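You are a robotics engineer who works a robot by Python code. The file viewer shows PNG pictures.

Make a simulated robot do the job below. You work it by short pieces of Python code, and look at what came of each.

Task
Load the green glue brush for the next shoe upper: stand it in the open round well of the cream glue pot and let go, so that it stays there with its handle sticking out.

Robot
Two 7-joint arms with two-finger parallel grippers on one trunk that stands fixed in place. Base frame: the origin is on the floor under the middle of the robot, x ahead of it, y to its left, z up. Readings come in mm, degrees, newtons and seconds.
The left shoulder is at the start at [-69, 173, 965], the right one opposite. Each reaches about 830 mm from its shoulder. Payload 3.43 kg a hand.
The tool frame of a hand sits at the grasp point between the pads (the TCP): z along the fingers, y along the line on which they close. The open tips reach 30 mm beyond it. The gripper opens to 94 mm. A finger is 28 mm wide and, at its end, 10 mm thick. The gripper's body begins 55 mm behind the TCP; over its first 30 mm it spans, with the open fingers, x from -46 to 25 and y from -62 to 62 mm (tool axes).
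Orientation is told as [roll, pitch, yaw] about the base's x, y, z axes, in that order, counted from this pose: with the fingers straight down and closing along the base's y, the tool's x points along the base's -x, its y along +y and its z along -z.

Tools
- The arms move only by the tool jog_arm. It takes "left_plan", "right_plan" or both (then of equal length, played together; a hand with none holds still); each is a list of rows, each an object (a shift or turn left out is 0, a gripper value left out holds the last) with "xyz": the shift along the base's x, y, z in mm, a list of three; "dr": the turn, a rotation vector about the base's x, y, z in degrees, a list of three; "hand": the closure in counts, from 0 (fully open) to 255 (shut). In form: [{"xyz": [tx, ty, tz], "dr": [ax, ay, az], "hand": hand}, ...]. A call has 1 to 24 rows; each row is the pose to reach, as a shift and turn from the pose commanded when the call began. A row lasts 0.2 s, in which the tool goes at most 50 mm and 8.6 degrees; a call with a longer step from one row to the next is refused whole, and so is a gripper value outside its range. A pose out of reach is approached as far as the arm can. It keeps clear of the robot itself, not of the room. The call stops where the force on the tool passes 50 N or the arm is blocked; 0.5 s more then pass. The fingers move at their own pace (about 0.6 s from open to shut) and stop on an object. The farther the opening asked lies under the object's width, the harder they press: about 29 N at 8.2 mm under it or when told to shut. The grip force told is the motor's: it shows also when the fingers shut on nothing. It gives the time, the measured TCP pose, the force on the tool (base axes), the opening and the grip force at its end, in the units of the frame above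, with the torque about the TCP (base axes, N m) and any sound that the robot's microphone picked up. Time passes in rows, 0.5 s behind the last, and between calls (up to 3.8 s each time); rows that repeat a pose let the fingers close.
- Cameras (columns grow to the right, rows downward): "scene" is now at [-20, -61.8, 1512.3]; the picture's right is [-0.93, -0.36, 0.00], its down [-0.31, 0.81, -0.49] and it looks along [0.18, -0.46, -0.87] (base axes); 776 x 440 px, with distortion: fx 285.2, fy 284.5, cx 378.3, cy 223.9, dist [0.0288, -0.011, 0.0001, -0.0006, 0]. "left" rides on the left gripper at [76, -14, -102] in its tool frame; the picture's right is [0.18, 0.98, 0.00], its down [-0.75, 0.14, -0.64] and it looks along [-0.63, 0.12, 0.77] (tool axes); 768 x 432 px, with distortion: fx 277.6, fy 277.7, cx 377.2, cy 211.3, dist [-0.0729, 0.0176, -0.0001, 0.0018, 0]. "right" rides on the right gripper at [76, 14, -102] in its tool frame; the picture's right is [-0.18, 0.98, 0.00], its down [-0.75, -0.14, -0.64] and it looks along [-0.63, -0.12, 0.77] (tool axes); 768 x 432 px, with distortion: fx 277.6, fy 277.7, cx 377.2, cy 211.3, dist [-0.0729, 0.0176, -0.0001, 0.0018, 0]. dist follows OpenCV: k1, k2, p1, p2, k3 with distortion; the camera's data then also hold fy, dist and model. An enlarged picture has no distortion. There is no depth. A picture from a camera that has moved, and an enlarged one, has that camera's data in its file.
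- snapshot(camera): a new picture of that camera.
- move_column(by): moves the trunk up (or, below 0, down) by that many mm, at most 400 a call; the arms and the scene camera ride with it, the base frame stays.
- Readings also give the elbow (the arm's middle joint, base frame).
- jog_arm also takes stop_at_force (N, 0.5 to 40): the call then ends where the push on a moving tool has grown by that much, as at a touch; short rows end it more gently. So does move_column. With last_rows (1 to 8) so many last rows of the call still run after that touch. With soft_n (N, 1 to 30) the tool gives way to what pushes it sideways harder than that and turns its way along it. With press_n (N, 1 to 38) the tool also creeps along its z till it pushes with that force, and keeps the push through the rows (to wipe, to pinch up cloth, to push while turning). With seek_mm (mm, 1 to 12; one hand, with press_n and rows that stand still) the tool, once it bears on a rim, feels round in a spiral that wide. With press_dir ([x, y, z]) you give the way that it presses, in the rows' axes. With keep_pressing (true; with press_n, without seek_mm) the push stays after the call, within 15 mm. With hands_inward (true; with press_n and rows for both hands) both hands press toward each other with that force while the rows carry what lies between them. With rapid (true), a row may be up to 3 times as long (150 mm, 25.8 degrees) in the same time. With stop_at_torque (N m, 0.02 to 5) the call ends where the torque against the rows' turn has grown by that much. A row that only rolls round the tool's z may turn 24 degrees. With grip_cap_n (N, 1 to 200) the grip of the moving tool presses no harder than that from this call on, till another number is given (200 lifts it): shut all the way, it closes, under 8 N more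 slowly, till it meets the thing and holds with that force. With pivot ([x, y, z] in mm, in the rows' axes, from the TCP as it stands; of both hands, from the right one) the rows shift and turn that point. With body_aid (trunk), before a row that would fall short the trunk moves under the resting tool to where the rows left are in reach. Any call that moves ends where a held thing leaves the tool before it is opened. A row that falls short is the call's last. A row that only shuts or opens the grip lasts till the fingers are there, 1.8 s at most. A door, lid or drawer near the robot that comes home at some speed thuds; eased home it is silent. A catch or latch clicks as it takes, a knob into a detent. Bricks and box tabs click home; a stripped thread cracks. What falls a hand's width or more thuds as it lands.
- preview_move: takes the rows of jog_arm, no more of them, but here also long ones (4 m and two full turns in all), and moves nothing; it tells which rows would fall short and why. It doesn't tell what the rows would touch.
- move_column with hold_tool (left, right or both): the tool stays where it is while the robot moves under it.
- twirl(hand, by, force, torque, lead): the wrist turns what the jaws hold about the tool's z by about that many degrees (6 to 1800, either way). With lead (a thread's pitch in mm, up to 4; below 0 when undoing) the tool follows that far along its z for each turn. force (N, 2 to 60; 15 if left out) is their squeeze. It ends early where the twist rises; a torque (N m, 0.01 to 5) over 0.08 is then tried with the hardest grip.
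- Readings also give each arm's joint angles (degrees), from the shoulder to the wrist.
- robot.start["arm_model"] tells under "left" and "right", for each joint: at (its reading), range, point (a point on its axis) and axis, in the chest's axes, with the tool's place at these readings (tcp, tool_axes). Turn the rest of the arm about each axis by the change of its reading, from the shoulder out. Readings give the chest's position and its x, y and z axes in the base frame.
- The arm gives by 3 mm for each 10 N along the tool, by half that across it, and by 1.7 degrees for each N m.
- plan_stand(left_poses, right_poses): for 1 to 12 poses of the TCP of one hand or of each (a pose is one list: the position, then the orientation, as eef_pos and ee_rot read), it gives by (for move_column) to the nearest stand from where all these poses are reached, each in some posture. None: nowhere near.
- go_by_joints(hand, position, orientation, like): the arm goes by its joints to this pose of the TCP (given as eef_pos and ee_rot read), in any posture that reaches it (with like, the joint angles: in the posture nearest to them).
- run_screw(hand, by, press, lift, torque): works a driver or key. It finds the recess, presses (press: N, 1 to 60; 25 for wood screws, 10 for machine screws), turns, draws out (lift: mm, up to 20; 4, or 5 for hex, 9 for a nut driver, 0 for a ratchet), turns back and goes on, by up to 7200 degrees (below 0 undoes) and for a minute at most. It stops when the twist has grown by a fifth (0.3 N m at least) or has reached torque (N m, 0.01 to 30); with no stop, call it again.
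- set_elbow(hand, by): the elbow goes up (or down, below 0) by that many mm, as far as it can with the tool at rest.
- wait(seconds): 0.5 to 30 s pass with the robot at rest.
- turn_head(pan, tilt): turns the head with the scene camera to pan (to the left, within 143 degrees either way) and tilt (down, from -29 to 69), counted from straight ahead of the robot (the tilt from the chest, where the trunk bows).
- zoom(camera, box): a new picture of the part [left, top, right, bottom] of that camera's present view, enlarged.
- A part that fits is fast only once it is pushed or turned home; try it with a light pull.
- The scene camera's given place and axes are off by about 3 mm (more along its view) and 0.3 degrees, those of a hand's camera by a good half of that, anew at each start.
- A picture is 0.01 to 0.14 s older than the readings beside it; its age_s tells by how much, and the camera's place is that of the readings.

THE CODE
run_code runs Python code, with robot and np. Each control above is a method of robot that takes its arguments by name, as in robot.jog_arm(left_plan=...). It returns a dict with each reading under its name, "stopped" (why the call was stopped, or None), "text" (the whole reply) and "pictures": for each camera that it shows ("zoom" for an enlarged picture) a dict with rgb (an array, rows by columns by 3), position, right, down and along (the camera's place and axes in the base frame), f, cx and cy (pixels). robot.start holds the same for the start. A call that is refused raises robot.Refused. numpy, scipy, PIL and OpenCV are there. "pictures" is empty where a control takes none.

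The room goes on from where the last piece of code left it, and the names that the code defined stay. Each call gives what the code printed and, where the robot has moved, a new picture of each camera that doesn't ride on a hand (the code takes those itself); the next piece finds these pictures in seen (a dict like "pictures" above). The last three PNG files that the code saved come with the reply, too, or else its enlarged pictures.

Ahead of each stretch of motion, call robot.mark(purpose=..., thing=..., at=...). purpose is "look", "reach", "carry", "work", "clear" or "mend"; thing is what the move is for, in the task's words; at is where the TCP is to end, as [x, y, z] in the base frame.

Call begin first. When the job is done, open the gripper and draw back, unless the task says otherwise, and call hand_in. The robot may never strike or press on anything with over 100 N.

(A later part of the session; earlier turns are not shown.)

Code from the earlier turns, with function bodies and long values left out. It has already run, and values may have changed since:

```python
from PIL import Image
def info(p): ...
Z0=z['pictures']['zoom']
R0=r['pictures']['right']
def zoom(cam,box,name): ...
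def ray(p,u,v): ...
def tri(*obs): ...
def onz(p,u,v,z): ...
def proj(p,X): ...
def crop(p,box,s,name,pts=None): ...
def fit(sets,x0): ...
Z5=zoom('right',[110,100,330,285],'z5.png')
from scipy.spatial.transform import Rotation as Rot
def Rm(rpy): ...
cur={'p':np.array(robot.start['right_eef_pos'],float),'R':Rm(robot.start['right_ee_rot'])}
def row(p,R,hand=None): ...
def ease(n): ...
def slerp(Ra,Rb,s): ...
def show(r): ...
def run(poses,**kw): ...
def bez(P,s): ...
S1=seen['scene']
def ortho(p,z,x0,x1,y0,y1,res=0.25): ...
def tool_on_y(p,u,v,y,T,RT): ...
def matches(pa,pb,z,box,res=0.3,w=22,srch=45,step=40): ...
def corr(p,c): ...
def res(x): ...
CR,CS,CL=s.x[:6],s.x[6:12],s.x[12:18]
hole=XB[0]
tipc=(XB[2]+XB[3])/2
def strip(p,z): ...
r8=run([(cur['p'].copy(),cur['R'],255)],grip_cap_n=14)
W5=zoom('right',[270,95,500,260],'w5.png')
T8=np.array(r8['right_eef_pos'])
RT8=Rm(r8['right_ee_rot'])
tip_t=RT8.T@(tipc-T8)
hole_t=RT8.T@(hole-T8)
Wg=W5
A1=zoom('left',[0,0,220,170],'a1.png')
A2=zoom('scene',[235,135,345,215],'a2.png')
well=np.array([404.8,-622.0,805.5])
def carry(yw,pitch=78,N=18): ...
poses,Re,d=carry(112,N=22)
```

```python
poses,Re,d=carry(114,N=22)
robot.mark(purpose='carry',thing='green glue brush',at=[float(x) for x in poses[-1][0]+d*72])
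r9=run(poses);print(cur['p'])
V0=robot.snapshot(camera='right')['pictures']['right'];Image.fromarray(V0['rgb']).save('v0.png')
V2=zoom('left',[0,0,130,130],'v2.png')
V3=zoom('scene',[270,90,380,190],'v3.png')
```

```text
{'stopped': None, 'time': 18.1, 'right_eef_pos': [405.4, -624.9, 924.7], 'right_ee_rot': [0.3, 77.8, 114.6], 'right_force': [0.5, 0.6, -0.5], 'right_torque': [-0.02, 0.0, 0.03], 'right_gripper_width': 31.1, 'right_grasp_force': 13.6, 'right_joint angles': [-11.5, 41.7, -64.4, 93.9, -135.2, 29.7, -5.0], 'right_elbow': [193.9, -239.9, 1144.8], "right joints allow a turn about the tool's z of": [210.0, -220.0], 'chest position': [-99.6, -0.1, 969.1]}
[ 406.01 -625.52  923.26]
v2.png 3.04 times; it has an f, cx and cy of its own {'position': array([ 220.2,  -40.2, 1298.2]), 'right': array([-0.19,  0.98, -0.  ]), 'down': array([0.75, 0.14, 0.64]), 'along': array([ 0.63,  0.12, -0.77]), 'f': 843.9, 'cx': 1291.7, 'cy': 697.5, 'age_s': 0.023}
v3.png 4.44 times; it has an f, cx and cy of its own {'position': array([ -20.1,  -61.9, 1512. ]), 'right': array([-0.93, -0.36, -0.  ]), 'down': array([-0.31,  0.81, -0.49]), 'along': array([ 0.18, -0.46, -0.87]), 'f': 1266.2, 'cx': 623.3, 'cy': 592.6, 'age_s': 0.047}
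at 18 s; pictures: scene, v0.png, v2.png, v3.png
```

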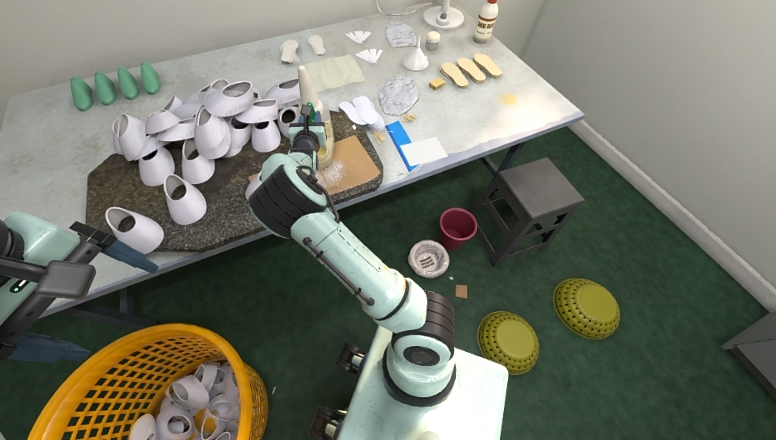

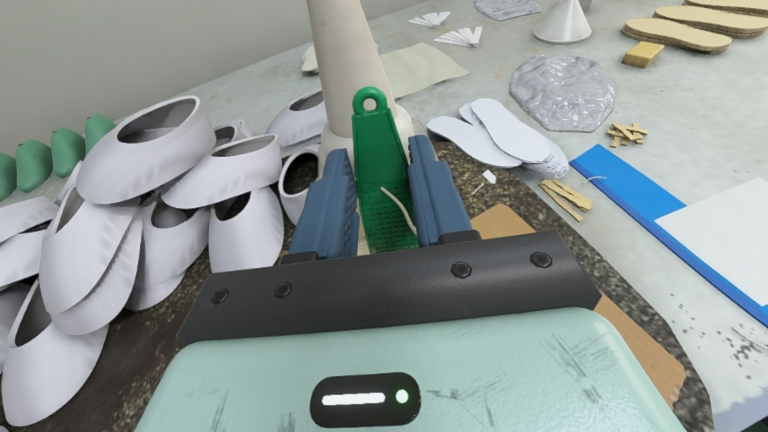

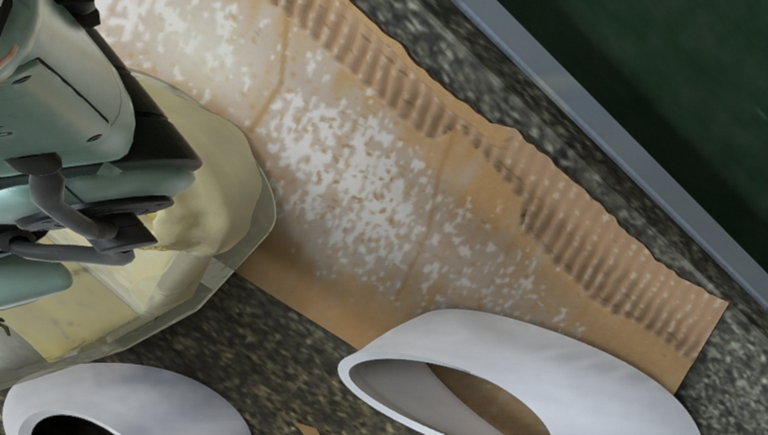

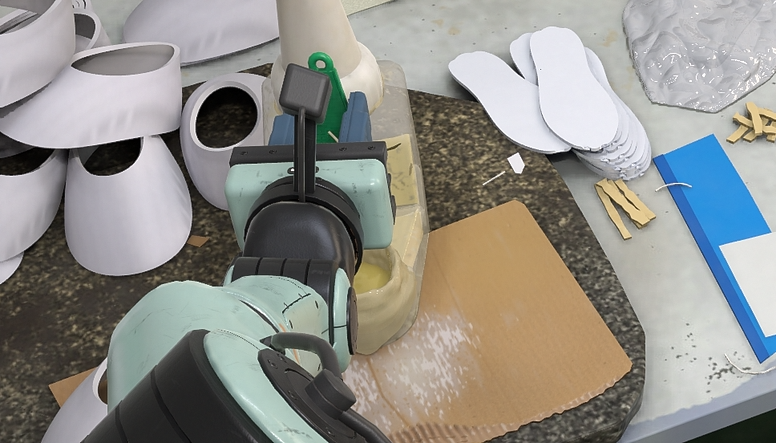

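```python
V1=zoom('right',[270,95,500,260],'v1.png')
Image.fromarray(np.hstack([Wg['rgb'][:,200:600],V1['rgb'][:,200:600]])).save('o.png')
T9=np.array(r9['right_eef_pos']);RT9=Rm(r9['right_ee_rot'])
print(T9+RT9@tip_t,T9+RT9@hole_t,proj(corr(V3,CS),T9+RT9@hole_t))
th=np.linspace(0,6.28,30);ring=well+32*np.stack([np.cos(th),np.sin(th),0*th],1)
crop(V3,(220,30,460,370),3,'a.png',list(proj(corr(V3,CS),ring))+list(proj(corr(V3,CS),T9+RT9@hole_t)))
```

```text
v1.png 2.58 times; it has an f, cx and cy of its own {'position': array([ 358. , -553.4, 1020.5]), 'right': array([-0.91, -0.37, -0.18]), 'down': array([-0.2 ,  0.78, -0.6 ]), 'along': array([ 0.36, -0.51, -0.78]), 'f': 716.7, 'cx': 363.8, 'cy': 307.6, 'age_s': 0.041}
[ 407.87 -629.84  828.92] [ 419.25 -655.09  953.98] [[316.59  61.53]]
at 18 s; pictures: v1.png, o.png, a.png
```

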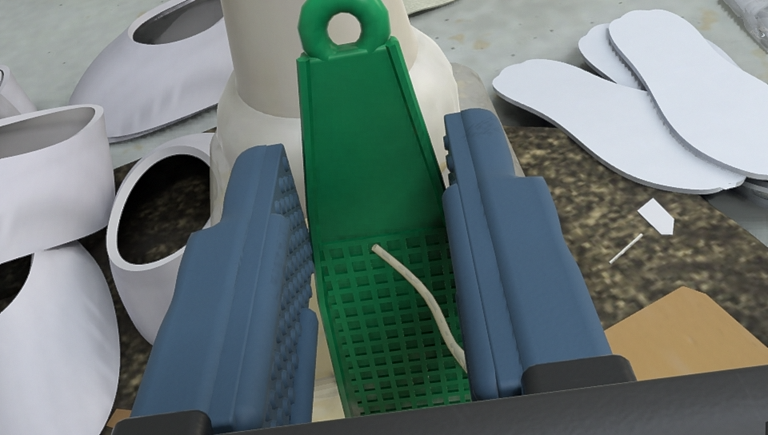

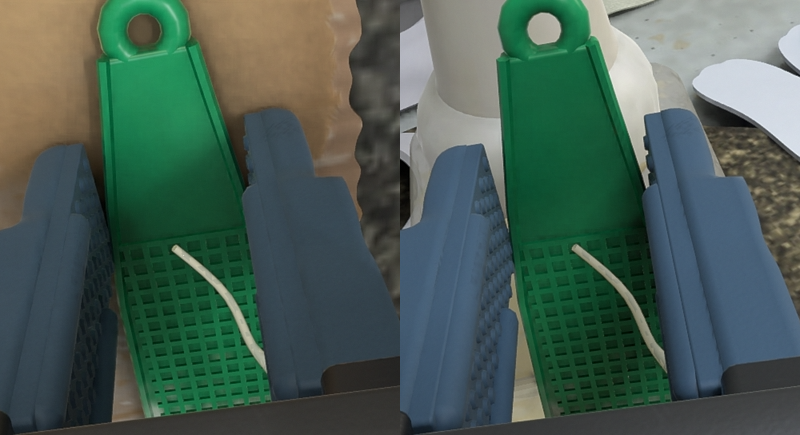

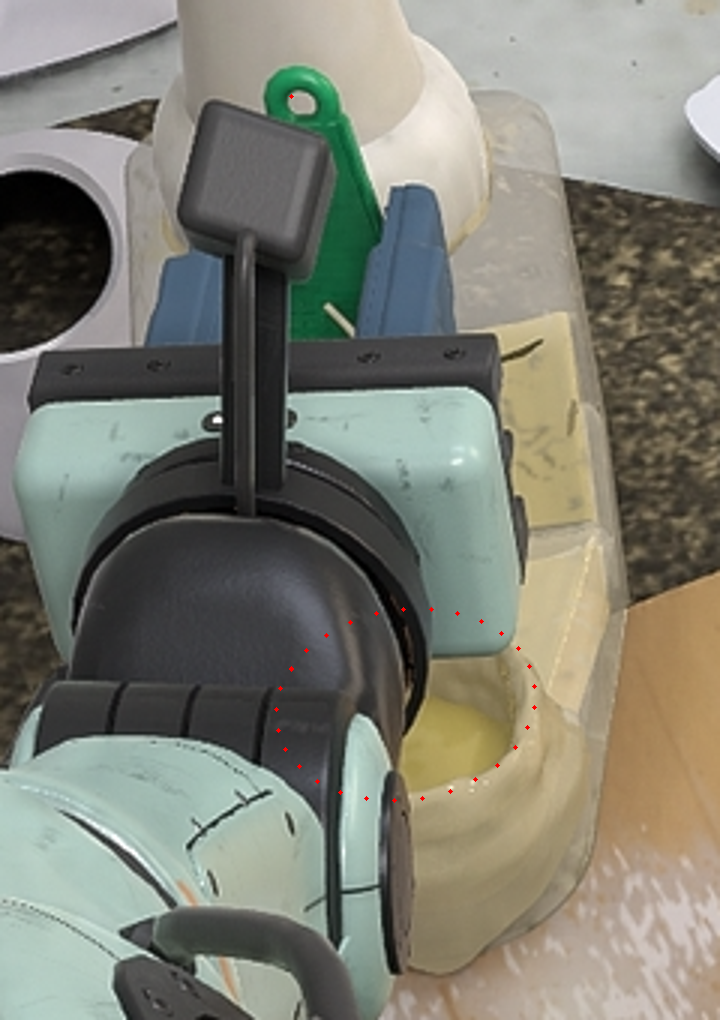

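```python
h=np.array([Re[0,2],Re[1,2],0]);h/=np.linalg.norm(h);lat=np.array([-h[1],h[0],0]);print(h,lat)
Rf=Rm([0,75.5,114])
t0=cur['p']+cur['R']@tip_t
t1=well+2*h+1.2*lat;t1[2]=756
poses=[]
for s in np.arange(1,16)/15:
    R=slerp(cur['R'],Rf,s);poses.append((bez([t0,t1],s)-R@tip_t,R))
robot.mark(purpose='carry',thing='green glue brush',at=[float(x) for x in poses[-1][0]])
r10=run(poses,stop_at_force=2)
T10=np.array(r10['right_eef_pos']);RT10=Rm(r10['right_ee_rot']);print('tip',T10+RT10@tip_t)
V4=zoom('right',[270,85,500,260],'v4.png')
V5=zoom('left',[0,0,130,130],'v5.png')
V6=zoom('scene',[270,90,380,190],'v6.png')
```

```text
[ 0.41 -0.91  0.  ] [0.91 0.41 0.  ]
{'stopped': "stopped in row 15 (right hand): the force on the tool changed by as much as was asked; the commanded pose now lies on the row's line, as far along as the tool got", 'time': 21.9, 'right_eef_pos': [405.6, -621.2, 855.5], 'right_ee_rot': [-0.5, 75.9, 113.8], 'right_force': [-0.1, 0.0, 1.7], 'right_torque': [-0.01, 0.0, 0.01], 'right_gripper_width': 31.2, 'right_grasp_force': 13.2, 'right_joint angles': [-5.2, 47.7, -57.8, 93.1, -136.1, 33.5, 0.3], 'right_elbow': [210.2, -249.2, 1110.0], "right joints allow a turn about the tool's z of": [210.0, -230.0], 'chest position': [-99.6, -0.0, 969.1]}
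stopped in row 15 (right hand): the force on the tool changed by as much as was asked; the commanded pose now lies on the row's line, as far along as the tool got
tip [ 407.04 -623.12  759.6 ]
v4.png 2.43 times; it has an f, cx and cy of its own {'position': array([ 359.6, -551.6,  955.5]), 'right': array([-0.91, -0.36, -0.18]), 'down': array([-0.2 ,  0.79, -0.57]), 'along': array([ 0.35, -0.49, -0.8 ]), 'f': 674.6, 'cx': 364.9, 'cy': 315.0, 'age_s': 0.027}
v5.png 3.04 times; it has an f, cx and cy of its own {'position': array([ 220.3,  -40.1, 1298.2]), 'right': array([-0.19,  0.98, -0.  ]), 'down': array([0.75, 0.14, 0.64]), 'along': array([ 0.63,  0.12, -0.77]), 'f': 843.9, 'cx': 1291.7, 'cy': 697.5, 'age_s': 0.037}
v6.png 4.44 times; it has an f, cx and cy of its own {'position': array([ -20. ,  -61.8, 1512. ]), 'right': array([-0.93, -0.36,  0.  ]), 'down': array([-0.31,  0.81, -0.49]), 'along': array([ 0.18, -0.46, -0.87]), 'f': 1266.2, 'cx': 623.3, 'cy': 592.6, 'age_s': 0.02}
at 24 s; pictures: scene, v4.png, v5.png, v6.png
```

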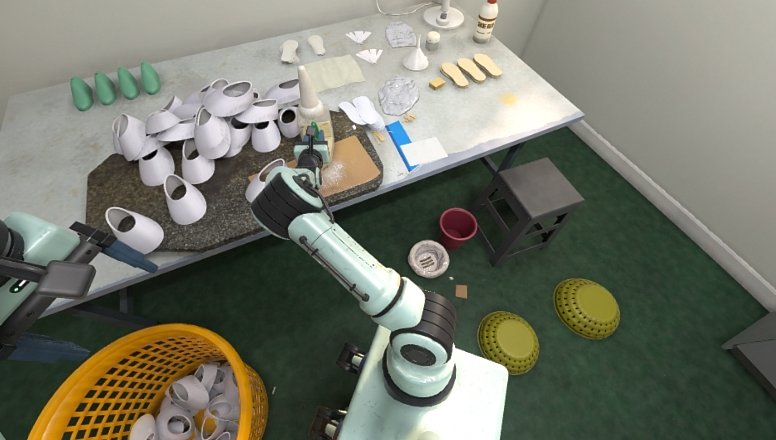

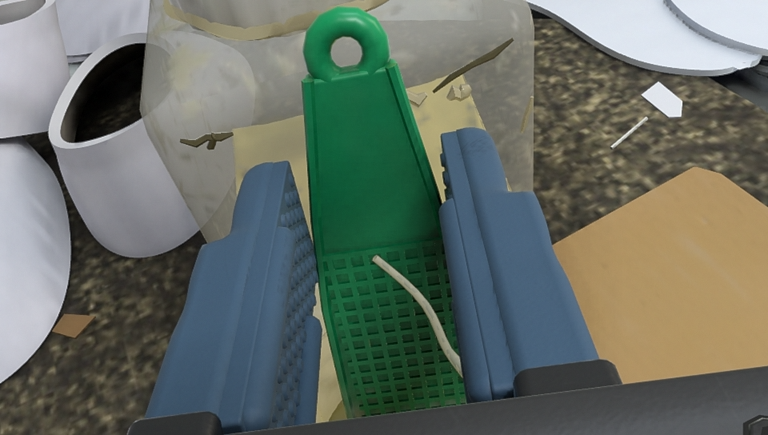

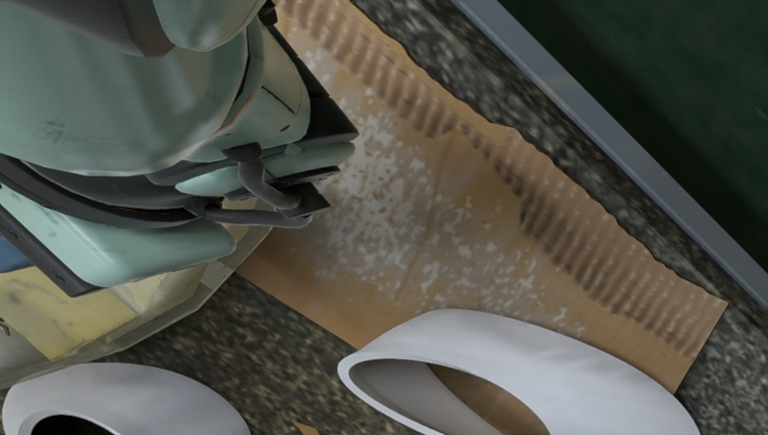

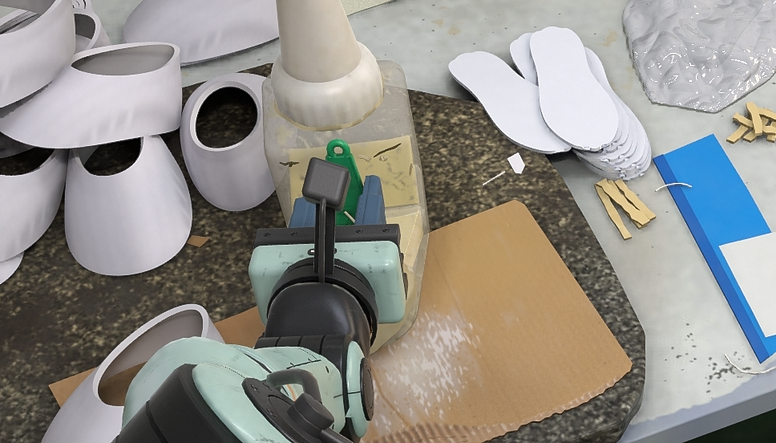

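```python
back=cur['p']-110*h+np.array([0,0,85.])
robot.mark(purpose='clear',thing='green glue brush',at=[float(x) for x in back])
p0=cur['p'].copy();R0_=cur['R']
r11=run([(p0,R0_,160),(p0,R0_,110)])
V7=zoom('right',[270,85,500,260],'v7.png')
V8=zoom('scene',[270,90,380,190],'v8.png')
```

```text
{'stopped': None, 'time': 24.6, 'right_eef_pos': [405.7, -621.1, 855.6], 'right_ee_rot': [-0.5, 75.3, 113.8], 'right_force': [0.4, 0.2, 0.5], 'right_mean force': [0.09, 0.13, 0.18], 'right_torque': [0.02, 0.01, 0.01], 'right_gripper_width': 53.9, 'right_grasp_force': 0.1, 'right_joint angles': [-5.3, 47.4, -57.9, 93.0, -136.1, 32.7, -0.1], 'right_elbow': [210.4, -248.1, 1108.8], "right joints allow a turn about the tool's z of": [210.0, -230.0], 'chest position': [-99.6, -0.0, 969.1]}
v7.png 2.43 times; it has an f, cx and cy of its own {'position': array([ 359.5, -553.9,  955.9]), 'right': array([-0.92, -0.36, -0.18]), 'down': array([-0.2 ,  0.8 , -0.57]), 'along': array([ 0.35, -0.48, -0.8 ]), 'f': 674.6, 'cx': 364.9, 'cy': 315.0, 'age_s': 0.023}
v8.png 4.44 times; it has an f, cx and cy of its own {'position': array([ -20. ,  -61.8, 1512. ]), 'right': array([-0.93, -0.36,  0.  ]), 'down': array([-0.31,  0.81, -0.49]), 'along': array([ 0.18, -0.46, -0.87]), 'f': 1266.2, 'cx': 623.3, 'cy': 592.6, 'age_s': 0.028}
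at 25 s; pictures: scene, v7.png, v8.png
```

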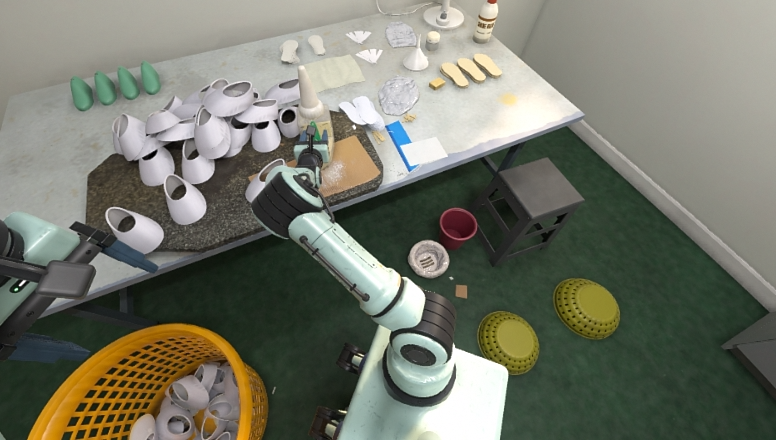

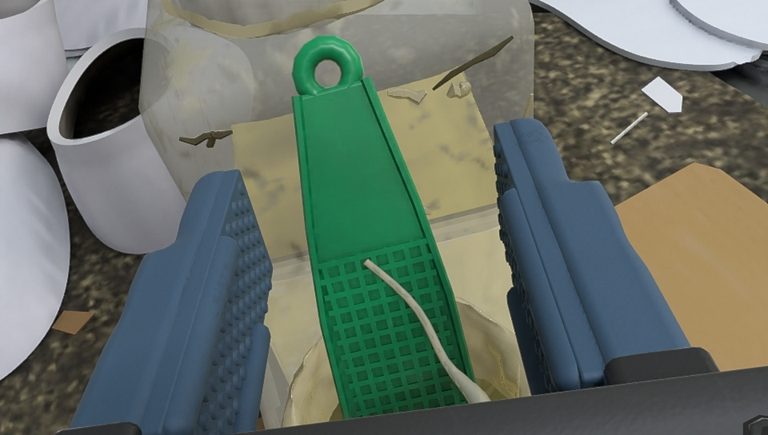

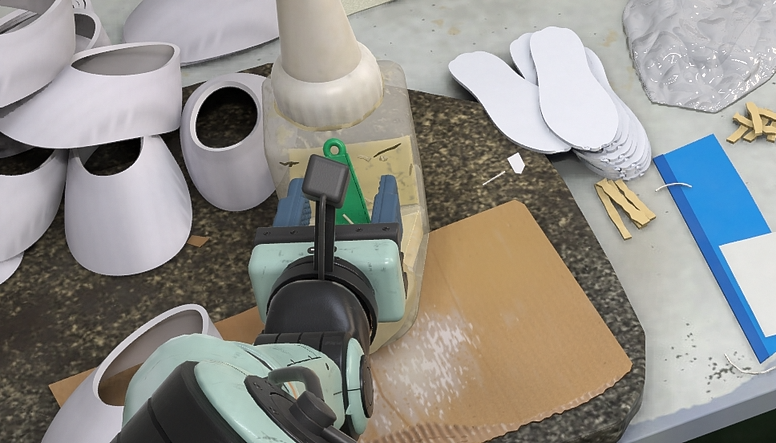

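```python
p0=cur['p'].copy();back=p0-130*h+np.array([0,0,95.])
poses=[(bez([p0,p0-70*cur['R'][:,2],back],s),cur['R'],110*(1-s)) for s in ease(7)]
pv=robot.preview_move(right_plan=[row(*q) for q in poses])['text'];print(pv)
if 'every row' in pv:
    robot.mark(purpose='clear',thing='green glue brush',at=[float(x) for x in back])
    r12=run(poses)
E1=zoom('right',[250,95,520,270],'e1.png')
E2=zoom('scene',[240,80,400,220],'e2.png')
```

```text
every row is in reach
{'stopped': None, 'time': 27.3, 'right_eef_pos': [354.3, -501.1, 950.7], 'right_ee_rot': [-0.8, 75.5, 113.0], 'right_force': [0.0, 0.8, -0.1], 'right_torque': [0.03, -0.01, 0.03], 'right_gripper_width': 93.7, 'right_grasp_force': 0.0, 'right_joint angles': [-41.7, 29.0, -73.5, 119.2, -124.8, 43.1, -17.6], 'right_elbow': [120.6, -190.7, 1224.7], "right joints allow a turn about the tool's z of": [200.0, -220.0], 'chest position': [-98.7, 0.2, 969.8]}
e1.png 2.42 times; it has an f, cx and cy of its own {'position': array([ 308.2, -432.4, 1050.5]), 'right': array([-0.92, -0.35, -0.18]), 'down': array([-0.2 ,  0.8 , -0.57]), 'along': array([ 0.35, -0.49, -0.8 ]), 'f': 672.9, 'cx': 365.0, 'cy': 290.1, 'age_s': 0.014}
e2.png 3.17 times; it has an f, cx and cy of its own {'position': array([ -20. ,  -61.7, 1511.7]), 'right': array([-0.93, -0.36,  0.  ]), 'down': array([-0.31,  0.81, -0.49]), 'along': array([ 0.18, -0.46, -0.87]), 'f': 904.9, 'cx': 571.4, 'cy': 454.8, 'age_s': 0.02}
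at 27 s; pictures: scene, e1.png, e2.png
```

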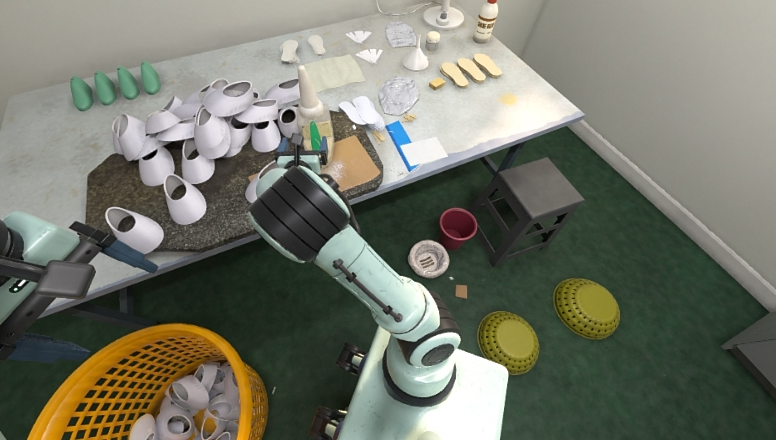

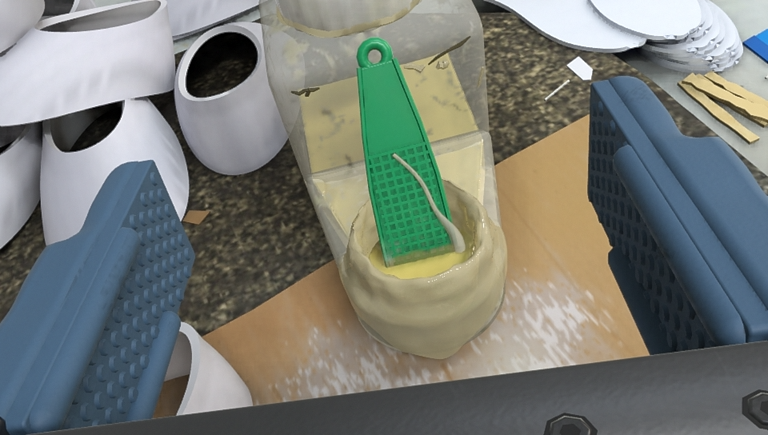

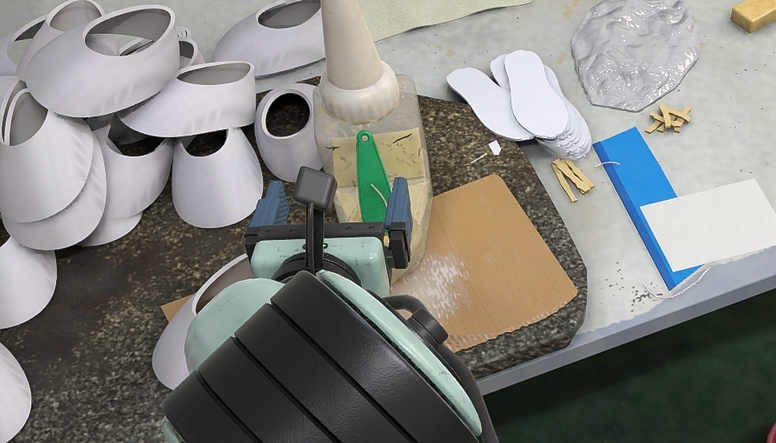

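Request:
hand_in()

```text
Handed in.
```

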